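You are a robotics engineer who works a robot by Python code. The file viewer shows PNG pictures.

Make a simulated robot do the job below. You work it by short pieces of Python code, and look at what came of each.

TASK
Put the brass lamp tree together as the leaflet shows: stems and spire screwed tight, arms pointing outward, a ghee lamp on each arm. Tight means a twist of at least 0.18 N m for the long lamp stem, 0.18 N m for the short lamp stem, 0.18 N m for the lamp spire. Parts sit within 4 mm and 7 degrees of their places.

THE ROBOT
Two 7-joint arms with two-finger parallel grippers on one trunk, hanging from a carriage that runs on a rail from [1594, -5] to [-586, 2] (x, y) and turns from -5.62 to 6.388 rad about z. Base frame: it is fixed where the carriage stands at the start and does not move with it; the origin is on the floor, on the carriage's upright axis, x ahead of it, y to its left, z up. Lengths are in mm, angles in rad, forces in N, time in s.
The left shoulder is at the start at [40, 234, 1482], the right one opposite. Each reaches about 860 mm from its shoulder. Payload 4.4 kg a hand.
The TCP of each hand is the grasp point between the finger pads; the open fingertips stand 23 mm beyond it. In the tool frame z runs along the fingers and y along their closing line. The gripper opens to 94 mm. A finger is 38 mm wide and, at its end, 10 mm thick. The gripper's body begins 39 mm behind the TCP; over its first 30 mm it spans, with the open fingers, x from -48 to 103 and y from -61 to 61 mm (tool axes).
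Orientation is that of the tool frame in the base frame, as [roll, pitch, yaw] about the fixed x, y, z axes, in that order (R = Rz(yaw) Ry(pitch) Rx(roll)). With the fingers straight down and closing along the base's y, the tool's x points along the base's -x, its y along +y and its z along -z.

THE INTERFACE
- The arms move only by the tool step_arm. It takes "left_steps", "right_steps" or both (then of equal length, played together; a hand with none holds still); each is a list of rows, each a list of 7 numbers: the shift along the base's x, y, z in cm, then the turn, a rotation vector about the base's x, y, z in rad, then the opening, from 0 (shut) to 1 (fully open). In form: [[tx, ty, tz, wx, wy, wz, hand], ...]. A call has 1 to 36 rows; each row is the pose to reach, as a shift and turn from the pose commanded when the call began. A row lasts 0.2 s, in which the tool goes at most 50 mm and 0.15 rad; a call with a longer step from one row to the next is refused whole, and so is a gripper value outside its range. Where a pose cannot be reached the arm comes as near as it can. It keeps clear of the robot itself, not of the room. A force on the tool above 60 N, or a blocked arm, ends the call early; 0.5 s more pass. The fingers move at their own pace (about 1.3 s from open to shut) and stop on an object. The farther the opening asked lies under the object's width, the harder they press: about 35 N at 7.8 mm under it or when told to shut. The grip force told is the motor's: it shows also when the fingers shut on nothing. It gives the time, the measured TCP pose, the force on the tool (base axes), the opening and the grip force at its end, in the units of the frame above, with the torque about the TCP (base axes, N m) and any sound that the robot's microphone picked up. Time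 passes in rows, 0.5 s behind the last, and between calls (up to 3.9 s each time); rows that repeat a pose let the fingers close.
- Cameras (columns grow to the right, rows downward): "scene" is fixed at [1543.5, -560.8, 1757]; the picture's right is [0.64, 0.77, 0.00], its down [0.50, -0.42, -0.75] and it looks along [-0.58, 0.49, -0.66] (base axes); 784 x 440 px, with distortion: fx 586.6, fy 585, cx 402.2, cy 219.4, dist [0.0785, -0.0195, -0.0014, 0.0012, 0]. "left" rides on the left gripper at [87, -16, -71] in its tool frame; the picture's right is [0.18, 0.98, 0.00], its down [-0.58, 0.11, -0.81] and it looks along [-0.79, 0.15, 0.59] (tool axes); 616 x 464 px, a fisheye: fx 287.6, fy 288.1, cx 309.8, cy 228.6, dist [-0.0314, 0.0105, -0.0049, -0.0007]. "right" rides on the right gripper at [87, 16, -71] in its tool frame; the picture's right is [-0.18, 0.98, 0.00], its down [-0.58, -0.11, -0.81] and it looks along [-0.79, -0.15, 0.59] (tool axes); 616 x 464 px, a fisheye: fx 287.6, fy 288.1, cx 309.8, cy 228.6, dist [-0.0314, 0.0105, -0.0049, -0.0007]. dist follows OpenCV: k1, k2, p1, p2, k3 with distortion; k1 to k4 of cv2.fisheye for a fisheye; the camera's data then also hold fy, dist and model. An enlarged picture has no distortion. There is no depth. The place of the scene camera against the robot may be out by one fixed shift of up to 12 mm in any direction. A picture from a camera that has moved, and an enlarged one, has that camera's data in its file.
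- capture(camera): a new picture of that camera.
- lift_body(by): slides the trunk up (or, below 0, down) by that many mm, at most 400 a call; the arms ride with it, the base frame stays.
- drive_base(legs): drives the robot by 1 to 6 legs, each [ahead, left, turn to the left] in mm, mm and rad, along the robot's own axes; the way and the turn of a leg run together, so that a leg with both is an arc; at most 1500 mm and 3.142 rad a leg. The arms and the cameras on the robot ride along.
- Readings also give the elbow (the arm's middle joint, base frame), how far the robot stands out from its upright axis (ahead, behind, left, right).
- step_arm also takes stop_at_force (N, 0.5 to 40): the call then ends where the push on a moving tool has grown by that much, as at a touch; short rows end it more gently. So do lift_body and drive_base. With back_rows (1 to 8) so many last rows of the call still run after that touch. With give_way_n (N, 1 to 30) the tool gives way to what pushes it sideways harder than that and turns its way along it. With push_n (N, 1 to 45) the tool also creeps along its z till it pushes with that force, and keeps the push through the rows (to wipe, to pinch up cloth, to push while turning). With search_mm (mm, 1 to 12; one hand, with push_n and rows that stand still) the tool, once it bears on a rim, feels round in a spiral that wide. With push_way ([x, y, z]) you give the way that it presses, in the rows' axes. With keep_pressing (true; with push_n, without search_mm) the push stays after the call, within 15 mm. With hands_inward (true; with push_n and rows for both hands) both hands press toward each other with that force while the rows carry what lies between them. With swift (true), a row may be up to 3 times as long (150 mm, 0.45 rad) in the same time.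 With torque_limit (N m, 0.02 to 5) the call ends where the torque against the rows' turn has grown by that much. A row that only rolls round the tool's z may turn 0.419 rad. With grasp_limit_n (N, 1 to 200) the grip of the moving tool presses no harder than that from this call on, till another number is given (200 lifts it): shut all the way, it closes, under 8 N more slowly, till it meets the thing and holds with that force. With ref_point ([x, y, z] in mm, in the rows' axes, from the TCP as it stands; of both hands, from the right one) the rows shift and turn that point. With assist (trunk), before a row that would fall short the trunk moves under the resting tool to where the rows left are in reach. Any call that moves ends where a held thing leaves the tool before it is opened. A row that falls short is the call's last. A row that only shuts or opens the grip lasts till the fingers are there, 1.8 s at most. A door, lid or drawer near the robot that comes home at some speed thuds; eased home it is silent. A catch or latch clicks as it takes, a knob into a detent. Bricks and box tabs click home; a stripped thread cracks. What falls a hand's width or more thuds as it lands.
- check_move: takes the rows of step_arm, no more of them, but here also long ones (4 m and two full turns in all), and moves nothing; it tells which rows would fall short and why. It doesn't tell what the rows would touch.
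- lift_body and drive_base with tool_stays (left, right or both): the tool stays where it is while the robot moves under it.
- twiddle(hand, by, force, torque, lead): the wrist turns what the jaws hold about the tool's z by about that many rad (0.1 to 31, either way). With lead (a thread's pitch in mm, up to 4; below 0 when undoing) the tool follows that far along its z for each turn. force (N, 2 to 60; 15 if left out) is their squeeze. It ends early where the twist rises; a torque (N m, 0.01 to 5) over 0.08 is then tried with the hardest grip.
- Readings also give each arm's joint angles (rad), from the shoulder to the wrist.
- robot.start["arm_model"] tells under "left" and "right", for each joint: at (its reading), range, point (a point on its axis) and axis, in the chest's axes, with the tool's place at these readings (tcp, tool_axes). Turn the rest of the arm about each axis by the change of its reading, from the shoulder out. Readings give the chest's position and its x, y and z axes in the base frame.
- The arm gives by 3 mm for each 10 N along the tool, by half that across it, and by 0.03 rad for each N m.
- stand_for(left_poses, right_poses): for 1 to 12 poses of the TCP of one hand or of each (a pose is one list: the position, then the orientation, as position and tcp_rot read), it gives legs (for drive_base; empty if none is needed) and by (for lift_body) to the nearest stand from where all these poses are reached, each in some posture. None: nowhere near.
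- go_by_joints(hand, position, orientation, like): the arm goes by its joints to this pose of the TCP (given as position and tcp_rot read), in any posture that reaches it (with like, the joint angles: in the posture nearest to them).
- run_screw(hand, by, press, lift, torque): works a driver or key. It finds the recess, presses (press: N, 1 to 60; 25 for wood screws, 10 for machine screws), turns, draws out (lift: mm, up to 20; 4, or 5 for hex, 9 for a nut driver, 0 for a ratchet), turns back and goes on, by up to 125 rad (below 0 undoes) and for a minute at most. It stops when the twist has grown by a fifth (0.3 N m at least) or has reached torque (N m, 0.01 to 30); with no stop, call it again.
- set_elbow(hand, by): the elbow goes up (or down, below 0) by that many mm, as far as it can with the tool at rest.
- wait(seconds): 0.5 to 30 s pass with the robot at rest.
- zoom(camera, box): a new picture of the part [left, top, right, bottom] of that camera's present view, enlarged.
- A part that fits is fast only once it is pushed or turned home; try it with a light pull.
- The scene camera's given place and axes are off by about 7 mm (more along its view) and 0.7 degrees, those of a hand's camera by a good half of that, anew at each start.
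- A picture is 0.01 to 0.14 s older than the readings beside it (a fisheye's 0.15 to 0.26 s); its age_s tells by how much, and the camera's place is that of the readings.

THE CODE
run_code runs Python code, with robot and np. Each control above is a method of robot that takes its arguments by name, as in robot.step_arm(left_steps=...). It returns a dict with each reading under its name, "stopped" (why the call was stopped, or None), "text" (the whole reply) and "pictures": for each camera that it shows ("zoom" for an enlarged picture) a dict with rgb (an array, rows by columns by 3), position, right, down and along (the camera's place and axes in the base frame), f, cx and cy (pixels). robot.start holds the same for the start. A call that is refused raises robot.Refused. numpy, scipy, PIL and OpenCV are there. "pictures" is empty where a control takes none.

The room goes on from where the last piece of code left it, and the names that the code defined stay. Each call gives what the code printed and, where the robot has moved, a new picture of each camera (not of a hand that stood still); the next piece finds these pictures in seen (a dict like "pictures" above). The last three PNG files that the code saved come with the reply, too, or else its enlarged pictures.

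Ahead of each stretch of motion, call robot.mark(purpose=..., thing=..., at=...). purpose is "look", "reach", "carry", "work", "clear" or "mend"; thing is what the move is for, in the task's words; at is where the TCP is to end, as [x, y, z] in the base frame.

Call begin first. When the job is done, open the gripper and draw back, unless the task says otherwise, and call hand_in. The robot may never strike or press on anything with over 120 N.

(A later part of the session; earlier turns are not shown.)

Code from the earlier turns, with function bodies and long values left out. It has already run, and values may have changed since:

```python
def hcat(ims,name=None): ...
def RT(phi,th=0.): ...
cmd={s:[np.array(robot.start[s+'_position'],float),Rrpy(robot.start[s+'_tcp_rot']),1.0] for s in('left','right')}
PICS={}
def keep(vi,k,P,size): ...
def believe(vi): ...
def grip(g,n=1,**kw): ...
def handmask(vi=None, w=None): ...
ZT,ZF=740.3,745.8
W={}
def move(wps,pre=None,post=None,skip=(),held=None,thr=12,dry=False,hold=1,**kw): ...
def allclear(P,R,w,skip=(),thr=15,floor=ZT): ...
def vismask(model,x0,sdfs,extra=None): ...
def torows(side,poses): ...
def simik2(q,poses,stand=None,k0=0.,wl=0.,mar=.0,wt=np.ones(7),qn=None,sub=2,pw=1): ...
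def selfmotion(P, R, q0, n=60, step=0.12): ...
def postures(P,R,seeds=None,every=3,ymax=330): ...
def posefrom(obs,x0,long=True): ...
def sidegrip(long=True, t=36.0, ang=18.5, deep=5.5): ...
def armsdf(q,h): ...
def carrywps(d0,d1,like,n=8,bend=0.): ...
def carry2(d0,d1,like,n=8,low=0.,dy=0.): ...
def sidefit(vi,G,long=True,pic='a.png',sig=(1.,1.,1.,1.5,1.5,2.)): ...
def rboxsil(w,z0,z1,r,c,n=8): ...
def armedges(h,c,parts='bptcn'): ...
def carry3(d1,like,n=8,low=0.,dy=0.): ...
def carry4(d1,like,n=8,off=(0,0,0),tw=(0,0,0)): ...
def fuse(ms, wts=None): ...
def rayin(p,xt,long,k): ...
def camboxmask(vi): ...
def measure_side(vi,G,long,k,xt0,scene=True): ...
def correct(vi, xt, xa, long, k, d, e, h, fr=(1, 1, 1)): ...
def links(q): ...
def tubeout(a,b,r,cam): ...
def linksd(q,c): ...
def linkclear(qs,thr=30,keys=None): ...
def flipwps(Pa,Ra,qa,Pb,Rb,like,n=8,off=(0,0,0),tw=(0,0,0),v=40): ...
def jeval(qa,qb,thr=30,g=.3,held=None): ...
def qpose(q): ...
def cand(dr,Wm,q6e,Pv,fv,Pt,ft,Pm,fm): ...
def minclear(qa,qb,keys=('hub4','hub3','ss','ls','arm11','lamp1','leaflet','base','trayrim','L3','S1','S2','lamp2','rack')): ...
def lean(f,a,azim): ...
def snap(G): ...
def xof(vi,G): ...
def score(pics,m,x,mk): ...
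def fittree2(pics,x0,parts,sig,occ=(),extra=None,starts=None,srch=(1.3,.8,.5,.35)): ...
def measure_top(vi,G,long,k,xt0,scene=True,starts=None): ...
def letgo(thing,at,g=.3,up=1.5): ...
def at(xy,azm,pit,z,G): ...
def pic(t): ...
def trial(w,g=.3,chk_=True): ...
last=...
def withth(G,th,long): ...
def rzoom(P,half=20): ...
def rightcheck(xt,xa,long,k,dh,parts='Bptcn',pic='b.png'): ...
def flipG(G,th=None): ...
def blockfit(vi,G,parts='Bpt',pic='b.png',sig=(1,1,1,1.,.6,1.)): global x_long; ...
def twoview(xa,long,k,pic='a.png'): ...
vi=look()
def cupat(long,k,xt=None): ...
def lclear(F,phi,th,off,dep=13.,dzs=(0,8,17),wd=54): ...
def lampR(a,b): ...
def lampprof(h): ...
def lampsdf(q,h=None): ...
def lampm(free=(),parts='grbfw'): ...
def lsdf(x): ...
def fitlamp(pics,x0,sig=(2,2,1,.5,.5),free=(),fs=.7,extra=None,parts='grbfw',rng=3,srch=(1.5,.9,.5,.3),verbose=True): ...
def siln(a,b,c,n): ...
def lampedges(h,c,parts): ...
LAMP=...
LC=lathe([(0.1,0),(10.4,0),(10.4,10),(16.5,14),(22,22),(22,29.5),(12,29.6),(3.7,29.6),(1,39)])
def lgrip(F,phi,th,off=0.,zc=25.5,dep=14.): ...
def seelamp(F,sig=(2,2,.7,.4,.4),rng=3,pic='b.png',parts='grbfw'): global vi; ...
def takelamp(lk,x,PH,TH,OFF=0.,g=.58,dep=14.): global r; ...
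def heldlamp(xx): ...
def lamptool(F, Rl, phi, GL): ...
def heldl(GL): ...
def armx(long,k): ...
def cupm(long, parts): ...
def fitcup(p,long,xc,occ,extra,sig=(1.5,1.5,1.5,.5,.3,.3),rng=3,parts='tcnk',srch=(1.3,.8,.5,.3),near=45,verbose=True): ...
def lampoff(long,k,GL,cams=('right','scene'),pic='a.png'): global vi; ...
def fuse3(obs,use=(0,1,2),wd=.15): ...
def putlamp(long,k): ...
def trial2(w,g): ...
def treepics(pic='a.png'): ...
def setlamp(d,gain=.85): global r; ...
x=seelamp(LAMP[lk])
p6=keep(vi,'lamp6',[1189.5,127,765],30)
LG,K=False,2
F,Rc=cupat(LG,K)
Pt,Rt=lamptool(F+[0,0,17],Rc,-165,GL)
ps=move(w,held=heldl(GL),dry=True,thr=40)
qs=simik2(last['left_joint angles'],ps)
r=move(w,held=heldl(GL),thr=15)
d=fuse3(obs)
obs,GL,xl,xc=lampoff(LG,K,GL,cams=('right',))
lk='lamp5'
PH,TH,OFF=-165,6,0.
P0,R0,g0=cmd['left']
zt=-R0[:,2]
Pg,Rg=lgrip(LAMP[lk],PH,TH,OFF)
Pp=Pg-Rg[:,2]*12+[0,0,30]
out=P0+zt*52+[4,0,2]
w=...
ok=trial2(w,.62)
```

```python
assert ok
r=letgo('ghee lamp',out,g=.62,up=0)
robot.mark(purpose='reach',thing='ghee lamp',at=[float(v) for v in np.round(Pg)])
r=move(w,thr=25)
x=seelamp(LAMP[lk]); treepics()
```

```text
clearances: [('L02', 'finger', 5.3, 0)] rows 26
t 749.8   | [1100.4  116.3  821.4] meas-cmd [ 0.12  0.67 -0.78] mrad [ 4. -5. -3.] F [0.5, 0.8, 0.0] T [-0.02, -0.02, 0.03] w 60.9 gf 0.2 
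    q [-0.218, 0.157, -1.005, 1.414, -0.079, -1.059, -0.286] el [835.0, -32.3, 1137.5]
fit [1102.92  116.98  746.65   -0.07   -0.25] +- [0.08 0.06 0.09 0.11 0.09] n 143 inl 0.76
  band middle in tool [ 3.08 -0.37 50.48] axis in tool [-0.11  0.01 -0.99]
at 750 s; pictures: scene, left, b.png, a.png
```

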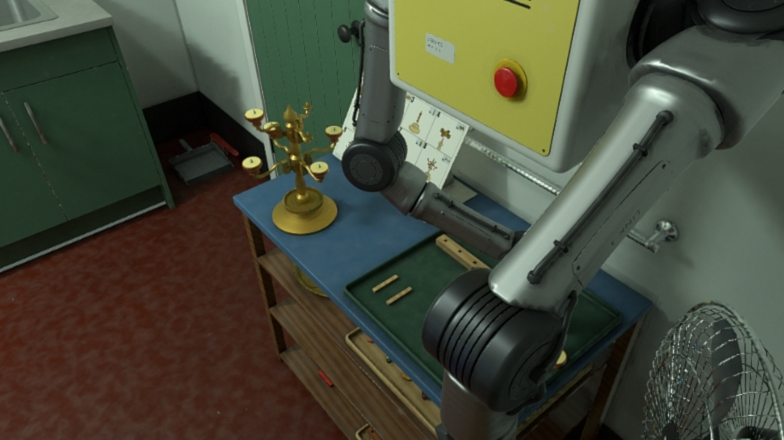

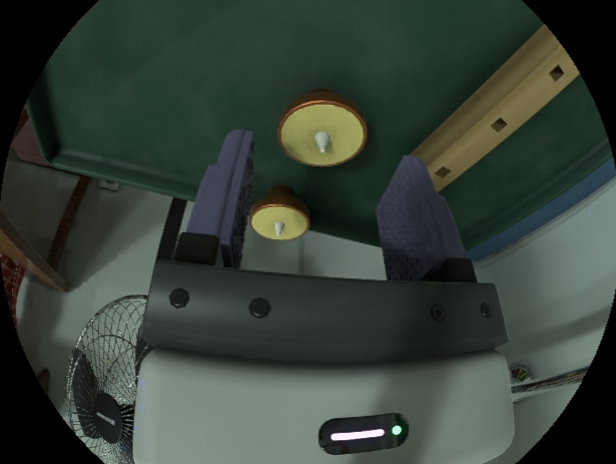

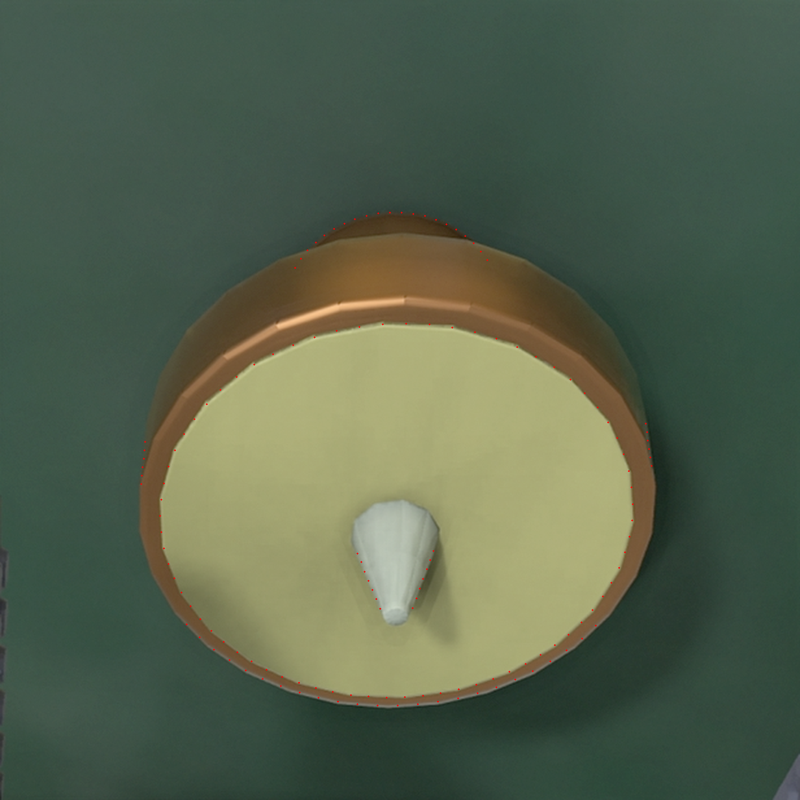

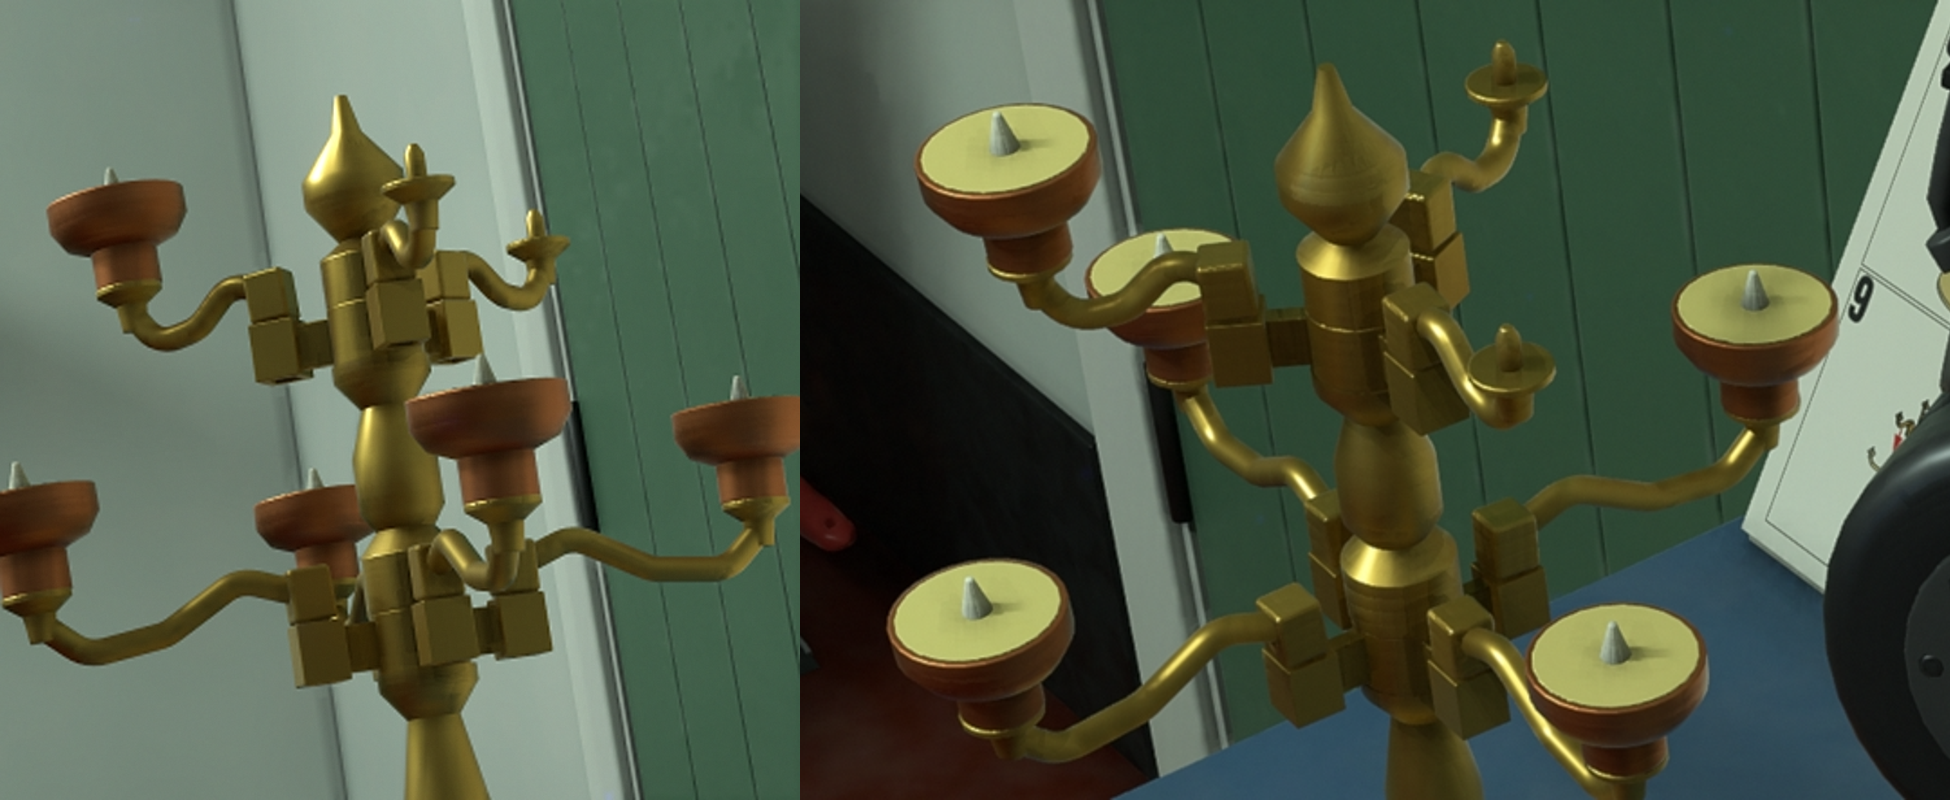

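```python
p6=keep(vi,'lamp6',[1188.3,126,765],30); x6,i6=fitlamp([p6],np.r_[LAMP['lamp6'],0,0],(3,3,.4,.3,.3),extra=[handmask(vi)],rng=4); i6[0].resize((600,600)).save('a.png')
GL=takelamp(lk,x,PH,TH,OFF); print(GL[0].round(2))
LG,K=False,1; F,Rc=cupat(LG,K); Pt,Rt=lamptool(F+[0,0,17],Rc,-175,GL); print(Pt,allclear(Pt,Rt,44,thr=25),allclear(Pt-[0,0,17],Rt,58,thr=25))
P0,R0,_=cmd['left']
w=[dict(P=P0+[-2,0,28],R=R0,v=10,b=15),dict(P=np.array([850,135,890.]),R=R0,b=60),dict(P=np.array([620,120,1090.]),R=Rt,b=55),dict(P=np.array([490,100,1108.]),R=Rt,v=36,b=30),dict(P=Pt+[12,5,18],R=Rt,v=28,b=12),dict(P=Pt,R=Rt,v=10)]
ps=move(w,held=heldl(GL),dry=True,thr=40); qs=simik2(last['left_joint angles'],ps); print(qs[::3].round(2)); linkclear(qs,50)
```

```text
fit [1192.62  127.77  746.49   -0.23   -0.11] +- [0.2  0.08 0.14 0.14 0.24] n 115 inl 0.43
  clearances: [('lamp5', 'finger', 5.3, 3), ('floor', 'finger', 10.4, 4)] rows 5
t 752.4   | [1101.3  116.7  779.3] meas-cmd [-0.71 -0.03 -1.8 ] mrad [-3.  2.  8.] F [0.3, 0.5, 0.6] T [0.0, -0.04, -0.03] w 55.3 gf 0.1 
    q [-0.176, 0.098, -1.0, 1.204, -0.075, -0.93, -0.278] el [855.5, -18.0, 1134.8]
t 753.4   | [1102.2  116.8  779.6] meas-cmd [ 0.19  0.07 -1.5 ] mrad [-3.  2.  8.] F [0.5, -0.1, -0.9] T [0.0, 0.0, 0.01] w 42.0 gf 19.5 
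    q [-0.178, 0.098, -1.0, 1.206, -0.079, -0.934, -0.278] el [857.5, -15.0, 1136.7]
    {'left_mean force': [-0.05, -0.01, -0.11], 'right_mean force': [0.15, 0.03, -0.05]}
fit [1103.4   116.65  746.46    0.12   -0.29] +- [0.07 0.05 0.06 0.08 0.07] n 142 inl 0.81
  band middle in tool [ 0.12 -0.15  8.03] axis in tool [-0.1  -0.   -0.99]
[ 2.6  -0.07 33.41]
[ 423.98   81.4  1072.41] ('tip 306.5 cam 378.9 wall 366', []) ('tip 289.4 cam 361.9 wall 366', [('arm01', 'finger', 14.2), ('spire', 'finger', 19.7)])
  clearances: [('arm01', 'held', 4.9, 25), ('floor', 'held', 8.6, 0), ('arm01', 'finger', 15.1, 25), ('floor', 'finger', 17.3, 0)] rows 26
[[-0.18  0.11 -1.    1.24 -0.08 -0.95 -0.28]
 [-0.22  0.19 -0.99  1.41 -0.05 -1.03 -0.3 ]
 [-0.27  0.47 -0.92  1.69  0.1  -1.06 -0.36]
 [-0.32  0.78 -0.84  1.88  0.28 -0.99 -0.4 ]
 [-0.42  1.15 -0.76  2.09  0.47 -0.87 -0.42]
 [-0.56  1.61 -0.72  2.19  0.58 -0.54 -0.34]
 [-0.57  1.91 -0.91  2.06  0.52 -0.11 -0.23]
 [-0.7   1.93 -0.93  1.78  0.51  0.2  -0.23]
 [-0.84  1.87 -0.83  1.6   0.46  0.3  -0.18]]
  links: [] elbow y max 114.0 q2 min 0.11
at 754 s; pictures: scene, left, a.png, b.png
```

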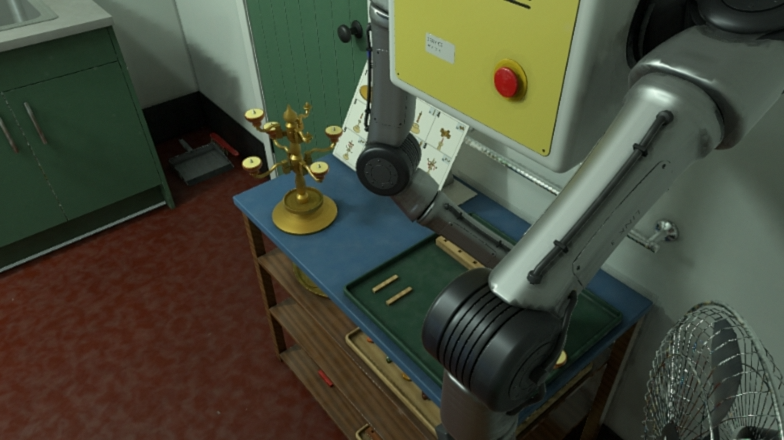

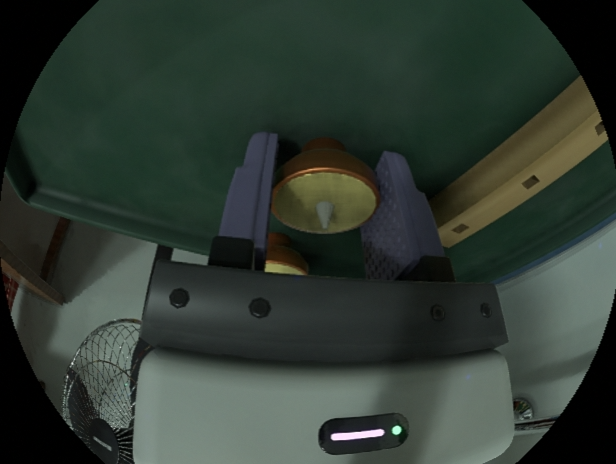

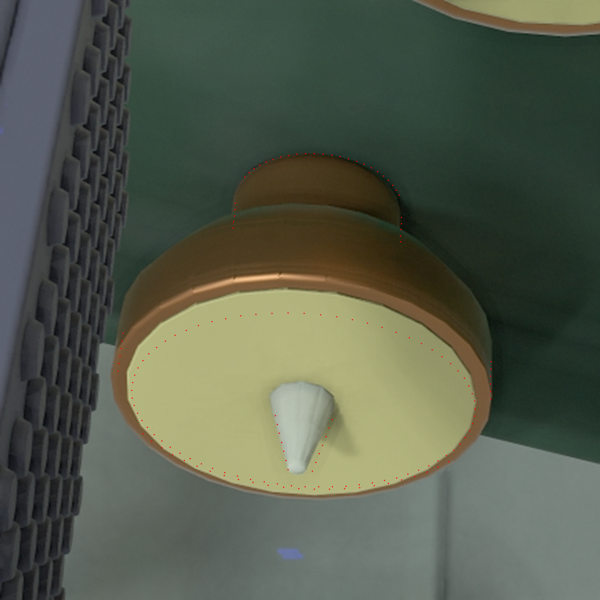

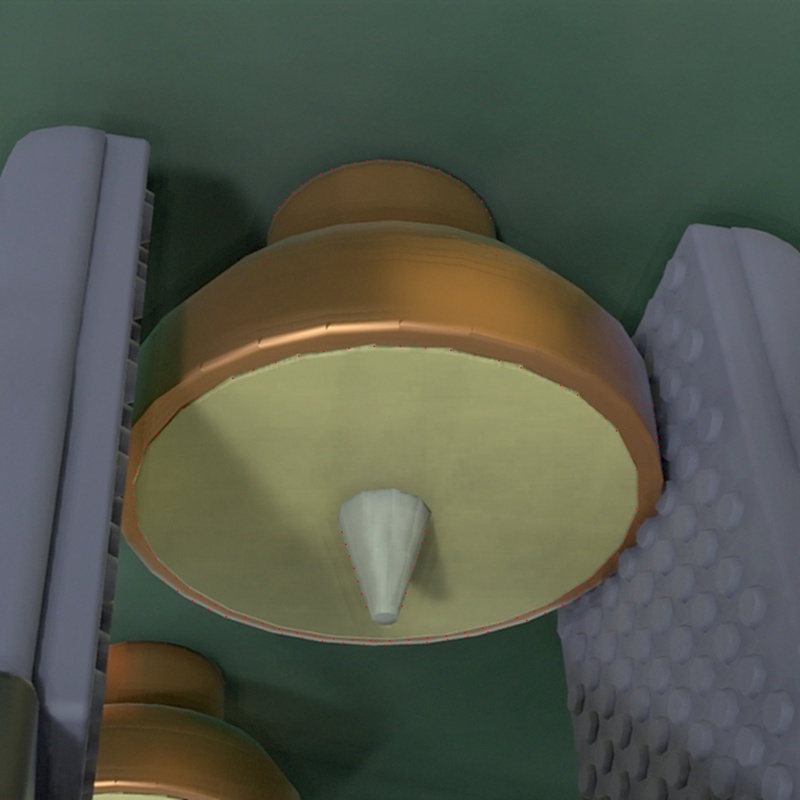

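```python
ims=[]
for t in PICS['lamp6']:
    best=None
    for tl in(0,-6,-12):
        xx,ii=fitlamp([t[1]],np.r_[1190,126.5,ZF+1,0,tl],(3,3,2,5,5),extra=[handmask(t[0],w=61 if t[0]>100 else 28)],rng=4,verbose=False,srch=(2.5,1.5,.9,.5,.3))
        m=lampm(); mk=vismask(m,xx,[(lsdf(xx),-.5)],handmask(t[0],w=61 if t[0]>100 else 28)); s=score([t[1]],m,xx,mk)
        if best is None or s>best[0]: best=(s,xx,ii)
    print(t[0],round(best[0],2),best[1].round(2)); ims.append(best[2][0].resize((660,660)))
hcat(ims).save('c.png')
robot.mark(purpose='carry',thing='ghee lamp',at=[float(v) for v in np.round(Pt-[0,0,17])])
r=move(w,held=heldl(GL),thr=15)
if not r['stopped']: obs,GL,xl,xc=lampoff(LG,K,GL); print(fuse3(obs),fuse3(obs,(0,1),wd=.04))
```

```text
71 0.72 [1192.06  126.53  747.09    1.68   -5.29]
125 0.77 [1191.08  126.32  747.39    1.85   -5.68]
129 0.71 [1192.77  127.58  747.24    1.67   -5.1 ]
  clearances: [('arm01', 'held', 4.9, 25), ('floor', 'held', 8.6, 0)] rows 26
t 759.6   | [ 423.5   81.3 1070.5] meas-cmd [-0.48 -0.1  -1.91] mrad [-2.  4.  1.] F [0.0, -0.2, 0.3] T [-0.01, 0.0, -0.02] w 42.0 gf 19.8 
    q [-0.892, 1.861, -0.799, 1.583, 0.478, 0.309, -0.195] el [499.2, 110.8, 1543.7]
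fit [ 425.77   79.85 1037.47   -1.     -0.34] +- [0.1  0.07 0.08 0.11 0.08] n 142 inl 0.63
  foot in tool [ 2.78 -0.02 33.35] change [ 0.18  0.05 -0.06]
fit [ 425.98   79.86 1021.58  116.59    1.31   -0.12] +- [0.29 0.09 0.4  0.22 0.24 0.19] n 90 inl 0.81
  hand: foot - cup [-0.21 -0.02 15.89] ray [-0.62 -0.19  0.76]
  right - hand: across 0.55 (dir [0.34 0.94]) up -1.70  n 141 92
  scene - hand: across 0.99 (dir [0.5  0.87]) up -2.29  n 115 83
[ 1.05  0.26 14.11] [ 0.94  0.27 14.19]
at 760 s; pictures: scene, left, c.png, a.png
```

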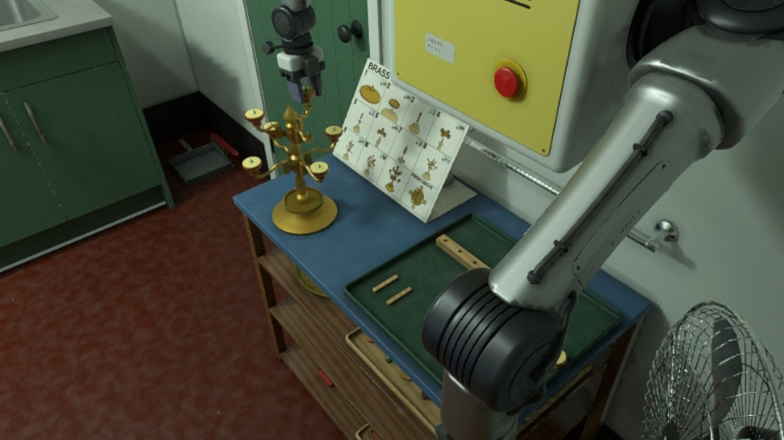

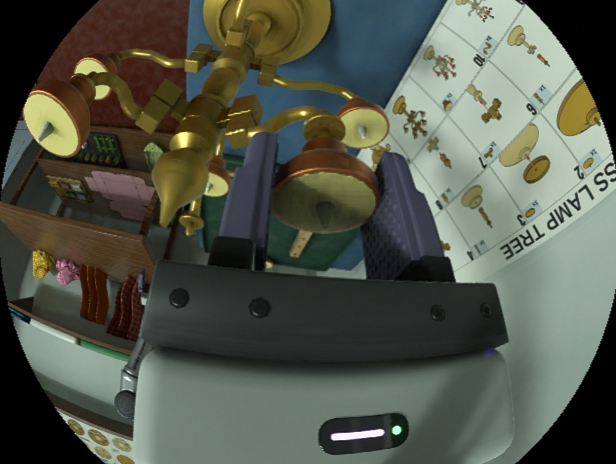

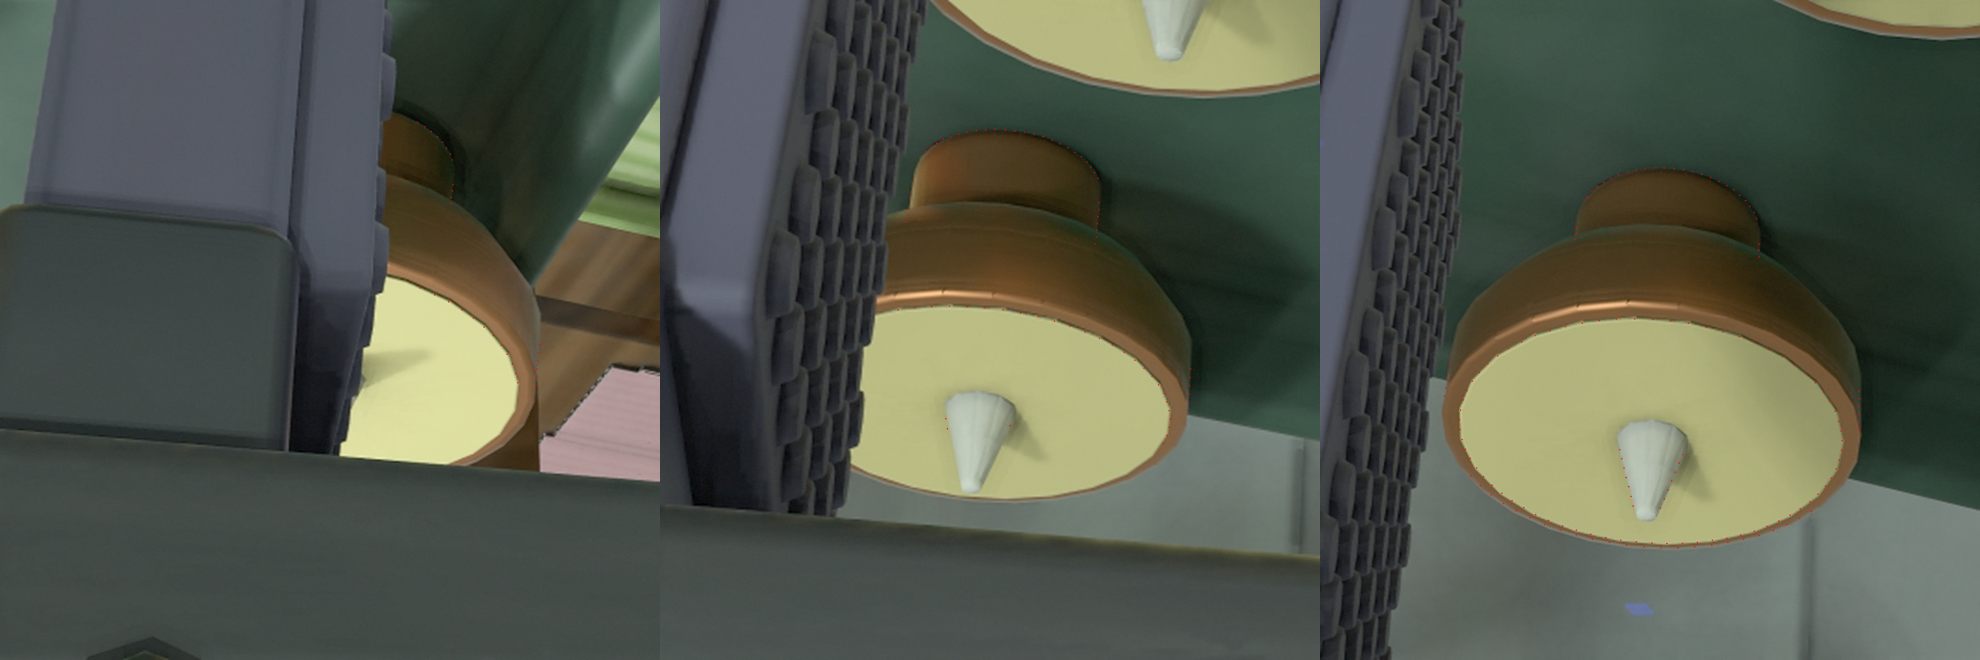

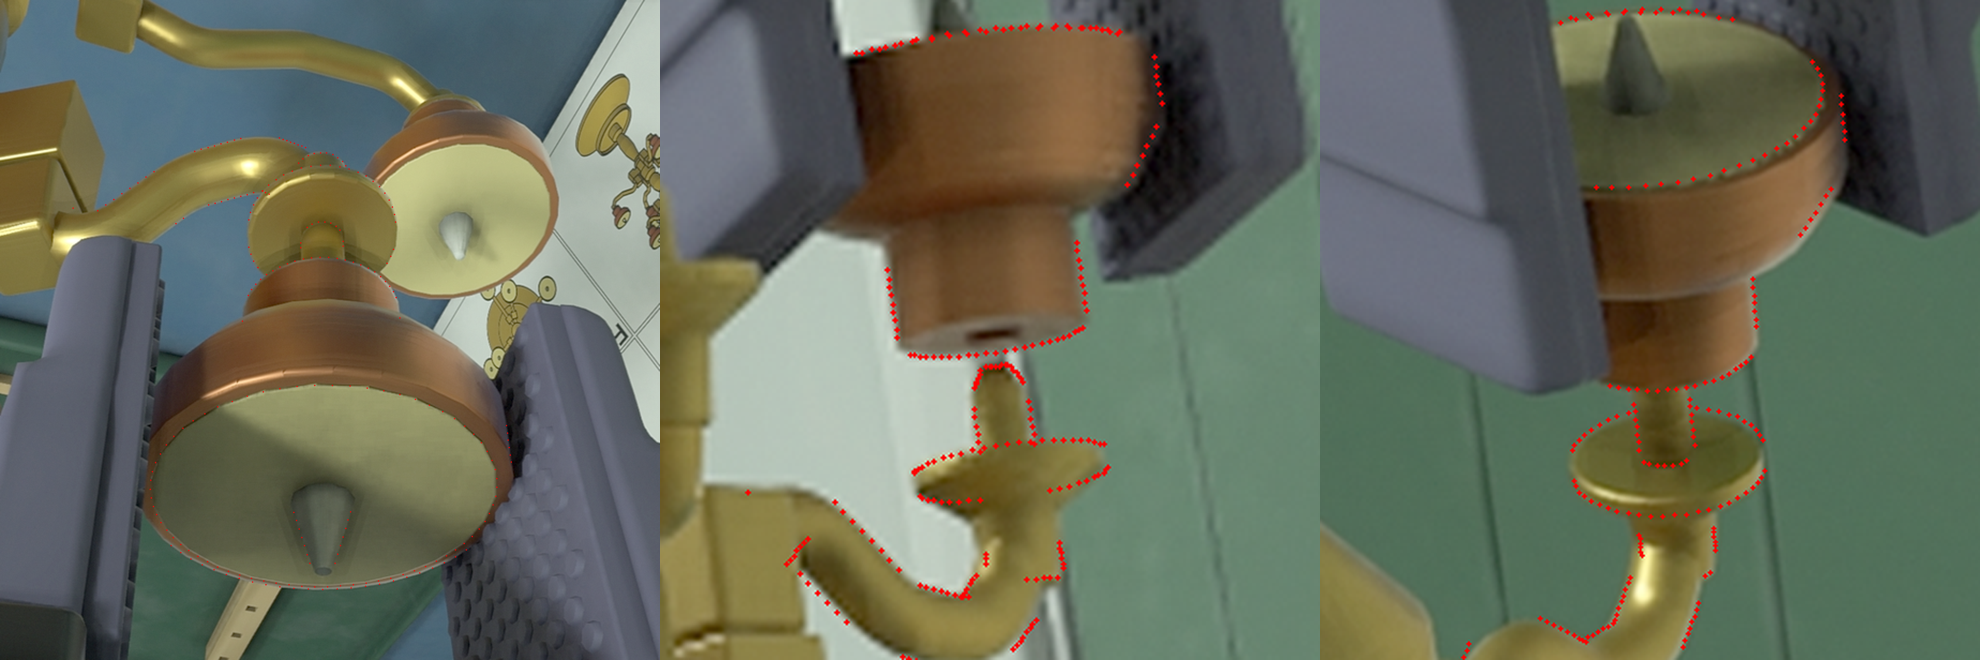

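```python
d=fuse3(obs); setlamp(d,.85)
obs,GL,xl,xc=lampoff(LG,K,GL,cams=('right',)); print(fuse3(obs,(0,1),wd=.04))
putlamp(LG,K)
X6=np.array([1192.,126.9,747.1,1.75,-5.4]); W['lamp6']=LC@lampR(*X6[3:]).T+X6[:3]
def lgrip2(x,phi,th,off=0.,dep=14.):
    Rl=lampR(*x[3:5]); P_,R_=lgrip(np.zeros(3),phi,th,off,dep=dep); return x[:3]+Rl@P_,Rl@R_
lk='lamp6'; PH,TH,OFF=-172,6,0.
for th in(0,3,6):
    for ph in(-180,-165): print(th,ph,allclear(*lgrip2(X6,ph,th,2,12),56,floor=ZF,thr=30))
print(np.unique(W['trayrim'][(abs(W['trayrim'][:,1]-127)<10)&(W['trayrim'][:,0]>1100)][:,[0,2]].round(),axis=0))
```

```text
correction [-0.97 -0.04]
t 763.4 STOP: stopped in row 14 (left hand): the force on the tool changed by as much as was asked; the commanded pose now lies on the row's line, as far along as the tool got | [ 422.9   80.2 1056.8] meas-cmd [-0.24 -1.16  0.02] mrad [-2.  1.  2.] F [1.7, 0.6, 0.7] T [-0.05, -0.01, -0.03] w 42.0 gf 19.6 
    q [-0.929, 1.796, -0.709, 1.532, 0.276, 0.29, -0.026] el [493.3, 94.2, 1530.7]
    went -13.8
fit [ 424.63   80.14 1023.64   -1.25   -0.74] +- [0.13 0.07 0.09 0.11 0.09] n 142 inl 0.65
  foot in tool [ 2.21 -0.07 33.73] change [-0.57 -0.05  0.38]
fit [ 426.33   80.25 1021.2   116.29    1.37   -0.1 ] +- [0.63 0.17 0.77 0.32 0.26 0.22] n 58 inl 0.69
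  hand: foot - cup [-1.69 -0.11  2.44] ray [-0.67 -0.2   0.71]
  right - hand: across 1.05 (dir [0.34 0.94]) up -2.47  n 112 78
[ 0.29  0.41 -0.05]
0 -180 ('tip 11.6 cam 84.4 wall 317', [('trayrim', 'finger', 5.4), ('lamp6', 'finger', 6.0)])
0 -165 ('tip 12.5 cam 84.4 wall 342', [('trayrim', 'finger', -0.3), ('lamp6', 'finger', 6.0)])
3 -180 ('tip 10.6 cam 78.6 wall 316', [('trayrim', 'finger', 4.8), ('lamp6', 'finger', 6.0)])
3 -165 ('tip 11.5 cam 78.6 wall 343', [('trayrim', 'finger', 0.4), ('lamp6', 'finger', 6.0)])
6 -180 ('tip 9.6 cam 72.7 wall 316', [('trayrim', 'finger', 4.4), ('lamp6', 'finger', 6.0)])
6 -165 ('tip 10.5 cam 72.7 wall 343', [('trayrim', 'finger', 1.0), ('lamp6', 'finger', 6.0)])
[[1213.  740.]
 [1213.  745.]
 [1213.  749.]
 [1213.  753.]
 [1213.  758.]
 [1213.  762.]
 [1217.  740.]
 [1217.  762.]
 [1221.  740.]
 [1221.  745.]
 [1221.  749.]
 [1221.  753.]
 [1221.  758.]
 [1221.  762.]]
at 766 s; pictures: scene, left, a.png
```

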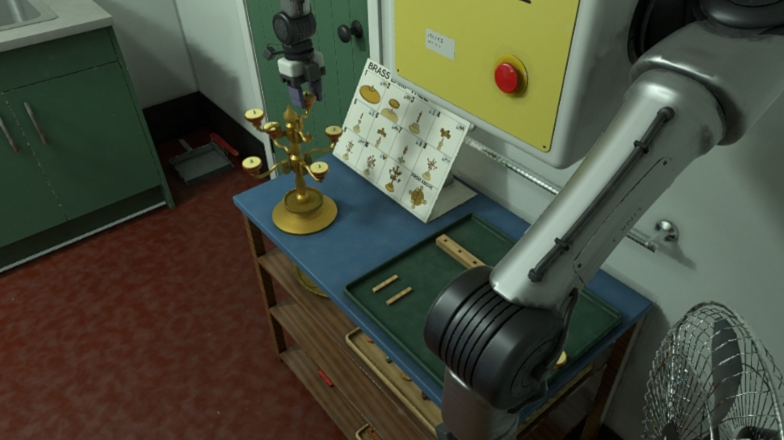

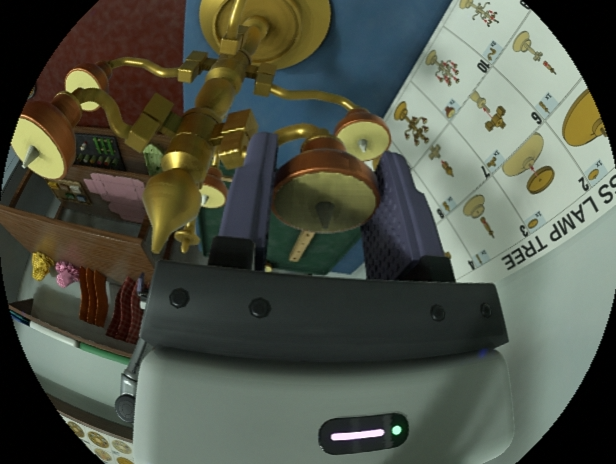

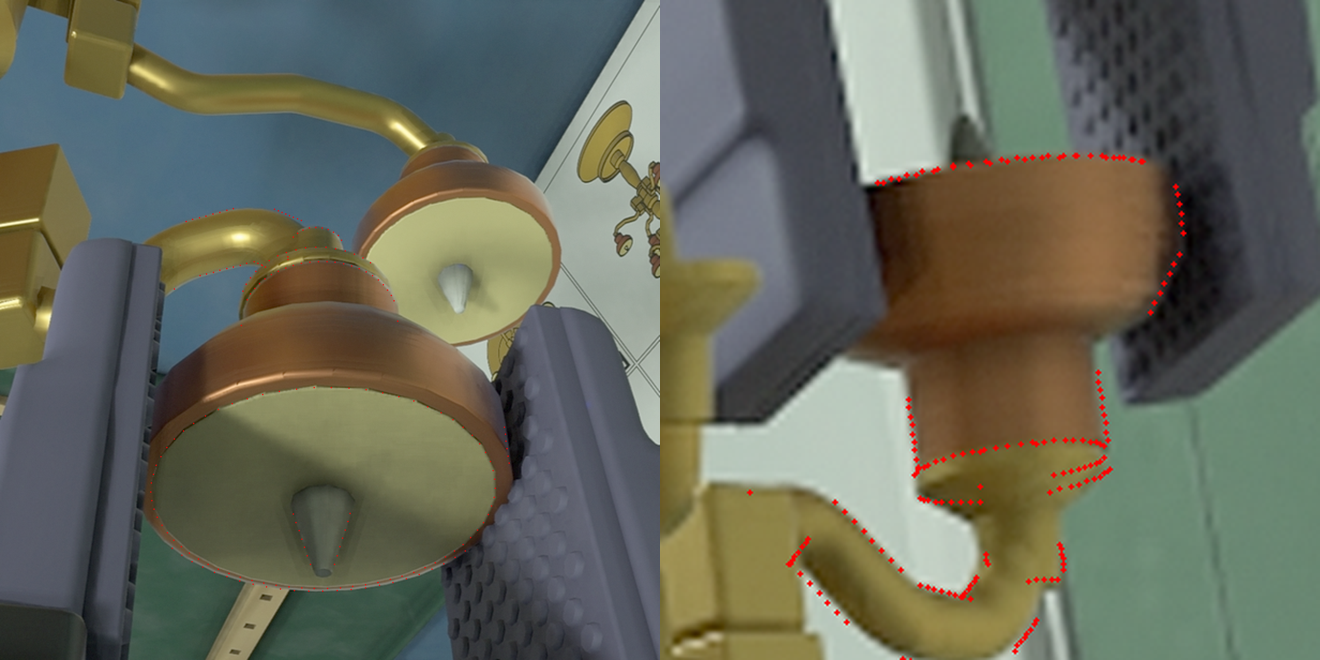

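```python
lk='lamp6'; PH,TH,OFF=-180,5,4.
P0,R0,g0=cmd['left']; zt=-R0[:,2]
Pg,Rg=lgrip2(X6,PH,TH,OFF,12); Pp=Pg-Rg[:,2]*12+[0,0,30]; print(Pg,allclear(Pg,Rg,56,floor=ZF,thr=30))
out=P0+zt*52+[4,0,2]
w=[dict(P=out,R=R0,v=16,b=12),dict(P=np.array([510,100,1118.]),R=R0,v=36,b=35),dict(P=np.array([630,120,1080.]),R=RT(-177,6),b=60),dict(P=np.array([870,140,885.]),R=RT(-178,7),b=60),dict(P=Pp+[-40,3,28],R=Rg,g=.65,b=30),dict(P=Pp,R=Rg,v=22)]
assert trial2(w,.62)
r=letgo('ghee lamp',out,g=.62,up=0)
robot.mark(purpose='reach',thing='ghee lamp',at=[float(v) for v in np.round(Pg)])
r=move(w,thr=25)
x=seelamp(X6,sig=(2,2,1.5,1.5,1.5)); treepics()
```

```text
[1183.68  125.81  782.57] ('tip 9.6 cam 74.4 wall 316', [('lamp6', 'finger', 6.0), ('trayrim', 'finger', 6.4)])
  clearances: [('L01', 'finger', 7.1, 0), ('spire', 'finger', 20.7, 0)] rows 27
  links: [] elbow y max 109.0 q2 min -0.02
  end [-0.19 -0.02 -1.    1.25 -0.1  -1.   -0.56]
every row is in reach
  clearances: [('L01', 'finger', 7.1, 0), ('spire', 'finger', 20.7, 0)] rows 27
t 772.8   | [1181.3  126.2  821.1] meas-cmd [-0.21  0.76 -3.26] mrad [-3.  4.  3.] F [0.2, 0.4, -0.1] T [-0.01, -0.01, -0.02] w 60.9 gf 0.1 
    q [-0.154, -0.01, -1.047, 1.225, -0.082, -0.993, -0.513] el [899.5, -8.5, 1136.6]
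fit [1193.51  127.21  746.55    1.49   -5.33] +- [0.11 0.06 0.08 0.12 0.09] n 141 inl 0.77
  band middle in tool [-0.13 -0.63 50.87] axis in tool [-0.09  0.   -1.  ]
at 773 s; pictures: scene, left, b.png, a.png
```

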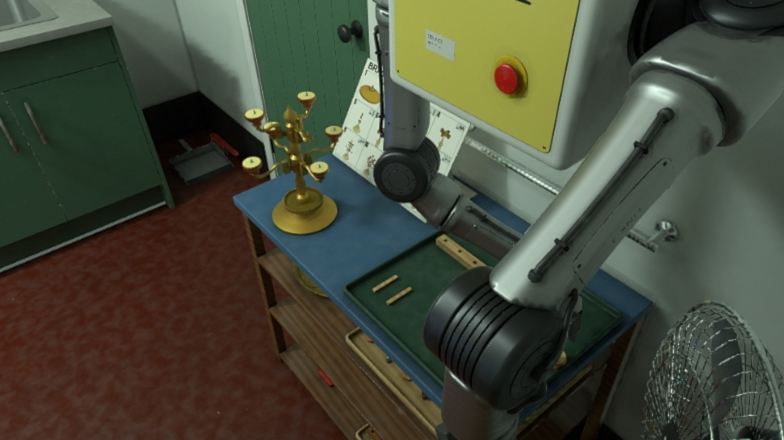

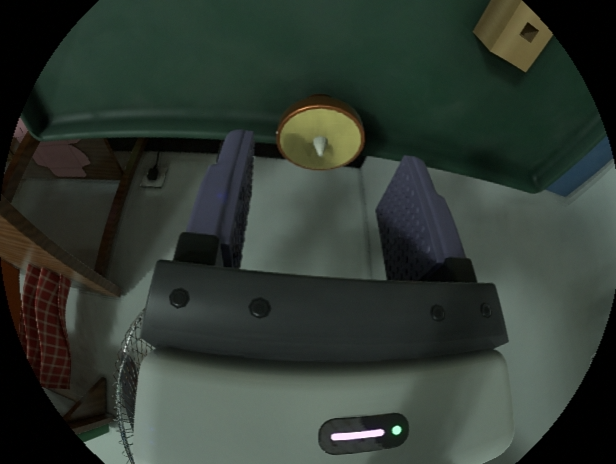

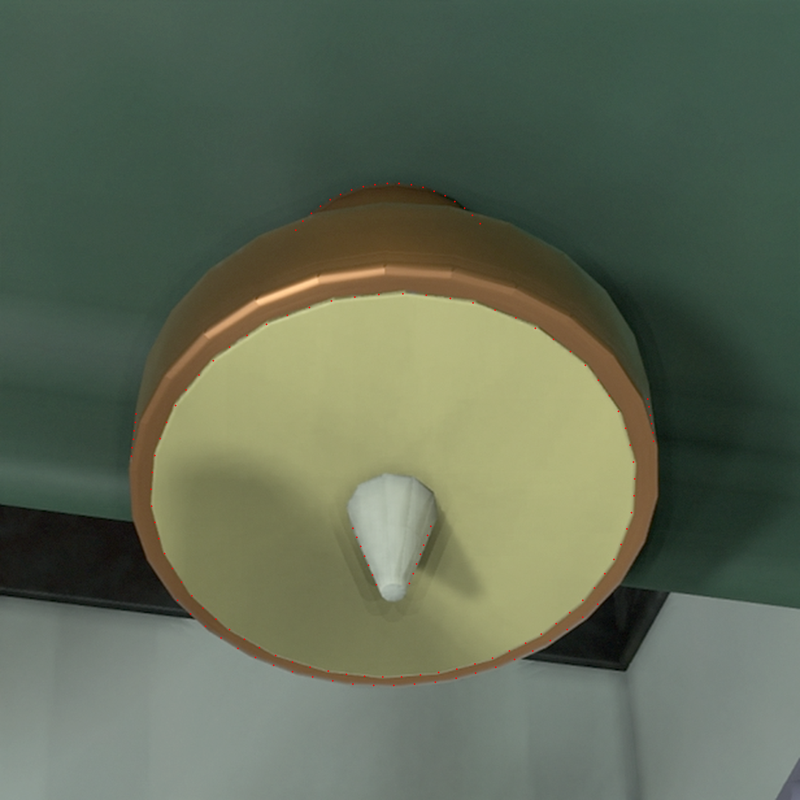

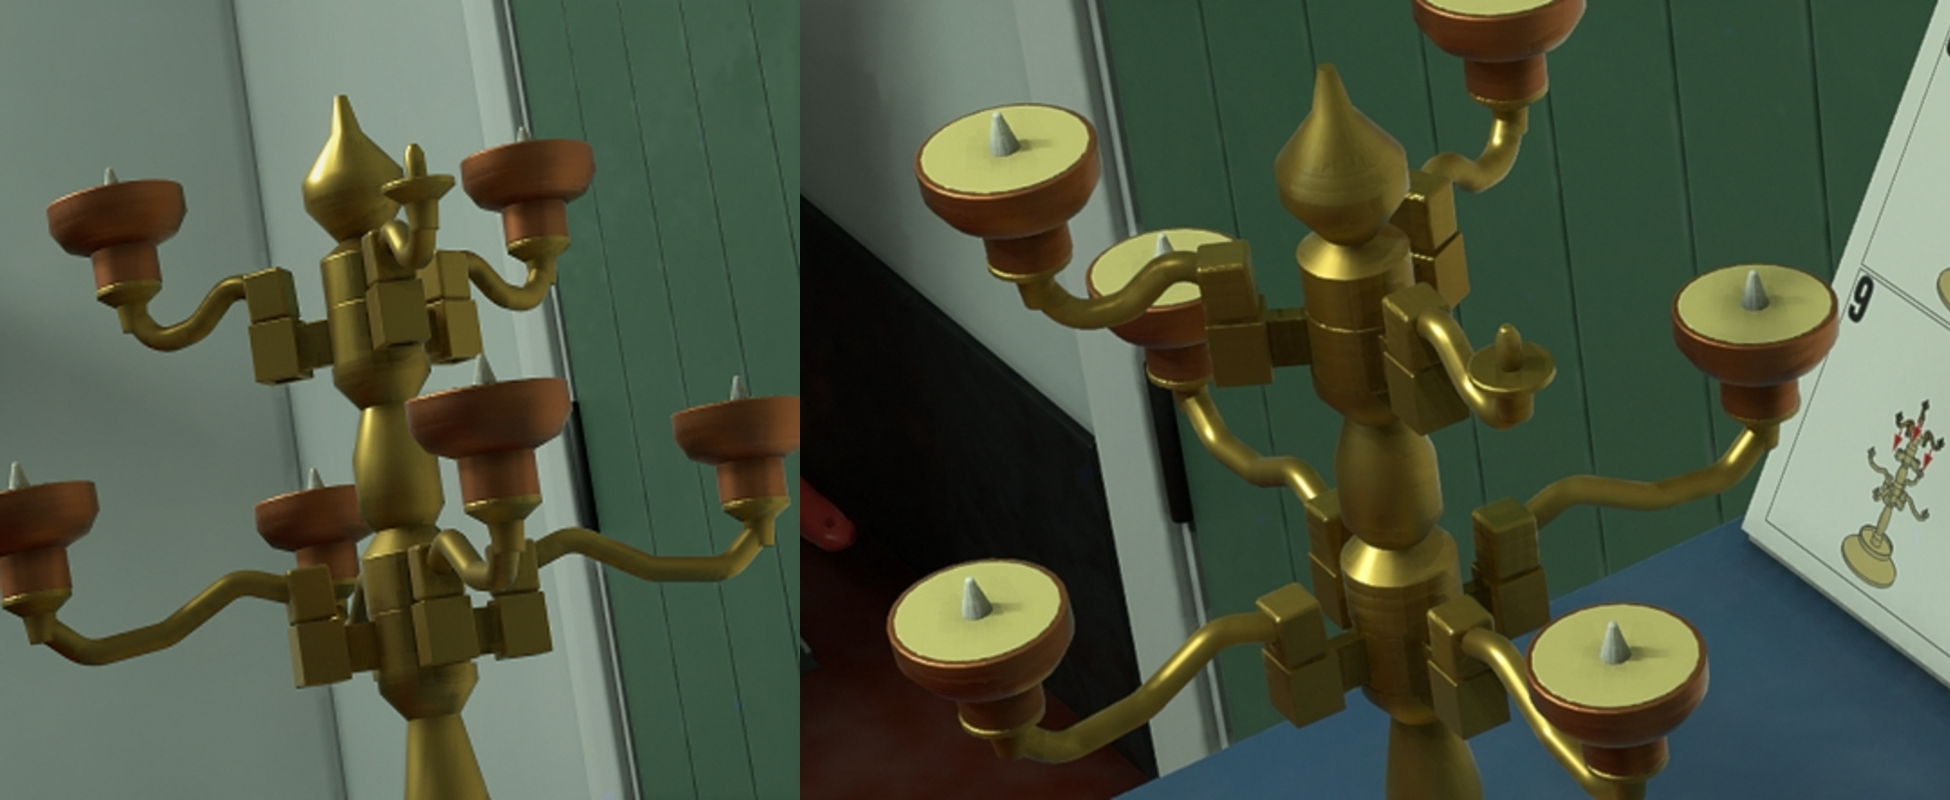

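```python
W[lk]=LC@lampR(*x[3:5]).T+x[:3]; believe(vi); Pg,Rg=lgrip2(x,PH,TH,OFF,12.5); ax=lampR(*x[3:5])[:,2]
r=move([dict(P=Pg+ax*22,R=Rg,g=.58,v=12,b=8),dict(P=Pg,v=7)],stop_at_force=4)
if not r['stopped']:
    r=grip(0.,grasp_limit_n=22); W.pop(lk,None)
    xx=seelamp(x,sig=(1.5,1.5,1.5,1.5,1.5),rng=2); GL=heldlamp(xx); print(GL[0].round(2))
    LG,K=False,0; F,Rc=cupat(LG,K); Pt,Rt=lamptool(F+[0,0,17],Rc,-175,GL); print(Pt,allclear(Pt,Rt,44,thr=40),allclear(Pt-[0,0,17],Rt,58,thr=40))
    P0,R0,_=cmd['left']
    w=[dict(P=P0+ax*26+[-2,0,0],R=R0,v=10,b=15),dict(P=np.array([870,135,885.]),R=RT(-178,7),b=60),dict(P=np.array([650,70,1085.]),R=Rt,b=45),dict(P=Pt+[26,14,22],R=Rt,v=30,b=14),dict(P=Pt,R=Rt,v=10)]
    ps=move(w,held=heldl(GL),dry=True,thr=40); qs=simik2(last['left_joint angles'],ps); print(qs[::3].round(2)); linkclear(qs,50)
```

```text
clearances: [('trayrim', 'finger', 4.8, 5), ('lamp6', 'finger', 5.3, 3), ('floor', 'finger', 8.7, 5)] rows 6
t 775.5   | [1186.2  125.6  781.6] meas-cmd [ 0.88 -0.7   0.06] mrad [-6. -7.  3.] F [1.9, -0.9, 3.1] T [-0.07, -0.06, 0.04] w 55.1 gf 0.1 
    q [-0.106, -0.075, -1.04, 0.997, -0.068, -0.838, -0.513] el [919.1, 9.6, 1143.0]
t 776.7   | [1185.8  122.7  781.7] meas-cmd [ 0.48 -3.6   0.16] mrad [-11.  -5.   2.] F [0.5, -4.3, 4.8] T [-0.25, -0.09, -0.12] w 42.2 gf 19.7 
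    q [-0.108, -0.075, -1.042, 0.997, -0.066, -0.841, -0.515] el [922.4, 13.0, 1138.6]
    {'left_mean force': [0.66, -1.82, 3.46], 'right_mean force': [-0.08, 0.19, 0.12]}
fit [1191.76  124.38  746.68    1.01   -3.97] +- [0.09 0.05 0.06 0.1  0.08] n 142 inl 0.64
  band middle in tool [-2.51 -0.05 11.06] axis in tool [-0.11 -0.   -0.99]
[ 0.32 -0.04 36.4 ]
[ 534.09    5.15 1075.2 ] ('tip 310.2 cam 382.8 wall 444', [('arm00', 'finger', 27.4)]) ('tip 293.2 cam 365.8 wall 444', [('arm00', 'finger', 22.4), ('hub3', 'finger', 38.4)])
  clearances: [('arm00', 'held', 4.9, 26), ('floor', 'held', 5.7, 0), ('trayrim', 'held', 8.9, 0), ('trayrim', 'finger', 9.0, 0), ('floor', 'finger', 16.0, 0), ('arm00', 'finger', 18.1, 26)] rows 27
[[-0.12 -0.06 -1.04  1.04 -0.08 -0.87 -0.51]
 [-0.16  0.03 -1.04  1.24 -0.05 -0.97 -0.53]
 [-0.22  0.31 -0.98  1.57  0.07 -1.05 -0.59]
 [-0.27  0.59 -0.9   1.78  0.22 -1.04 -0.62]
 [-0.38  0.9  -0.8   1.99  0.35 -0.98 -0.6 ]
 [-0.6   1.28 -0.68  2.19  0.4  -0.8  -0.43]
 [-0.78  1.78 -0.78  2.26 -0.06 -0.45  0.28]
 [-0.4   1.85 -1.27  2.13 -0.57 -0.24  0.7 ]
 [-0.19  1.82 -1.48  2.02 -0.78 -0.16  0.86]]
  links: [] elbow y max 88.0 q2 min -0.06
at 777 s; pictures: scene, left, b.png
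```

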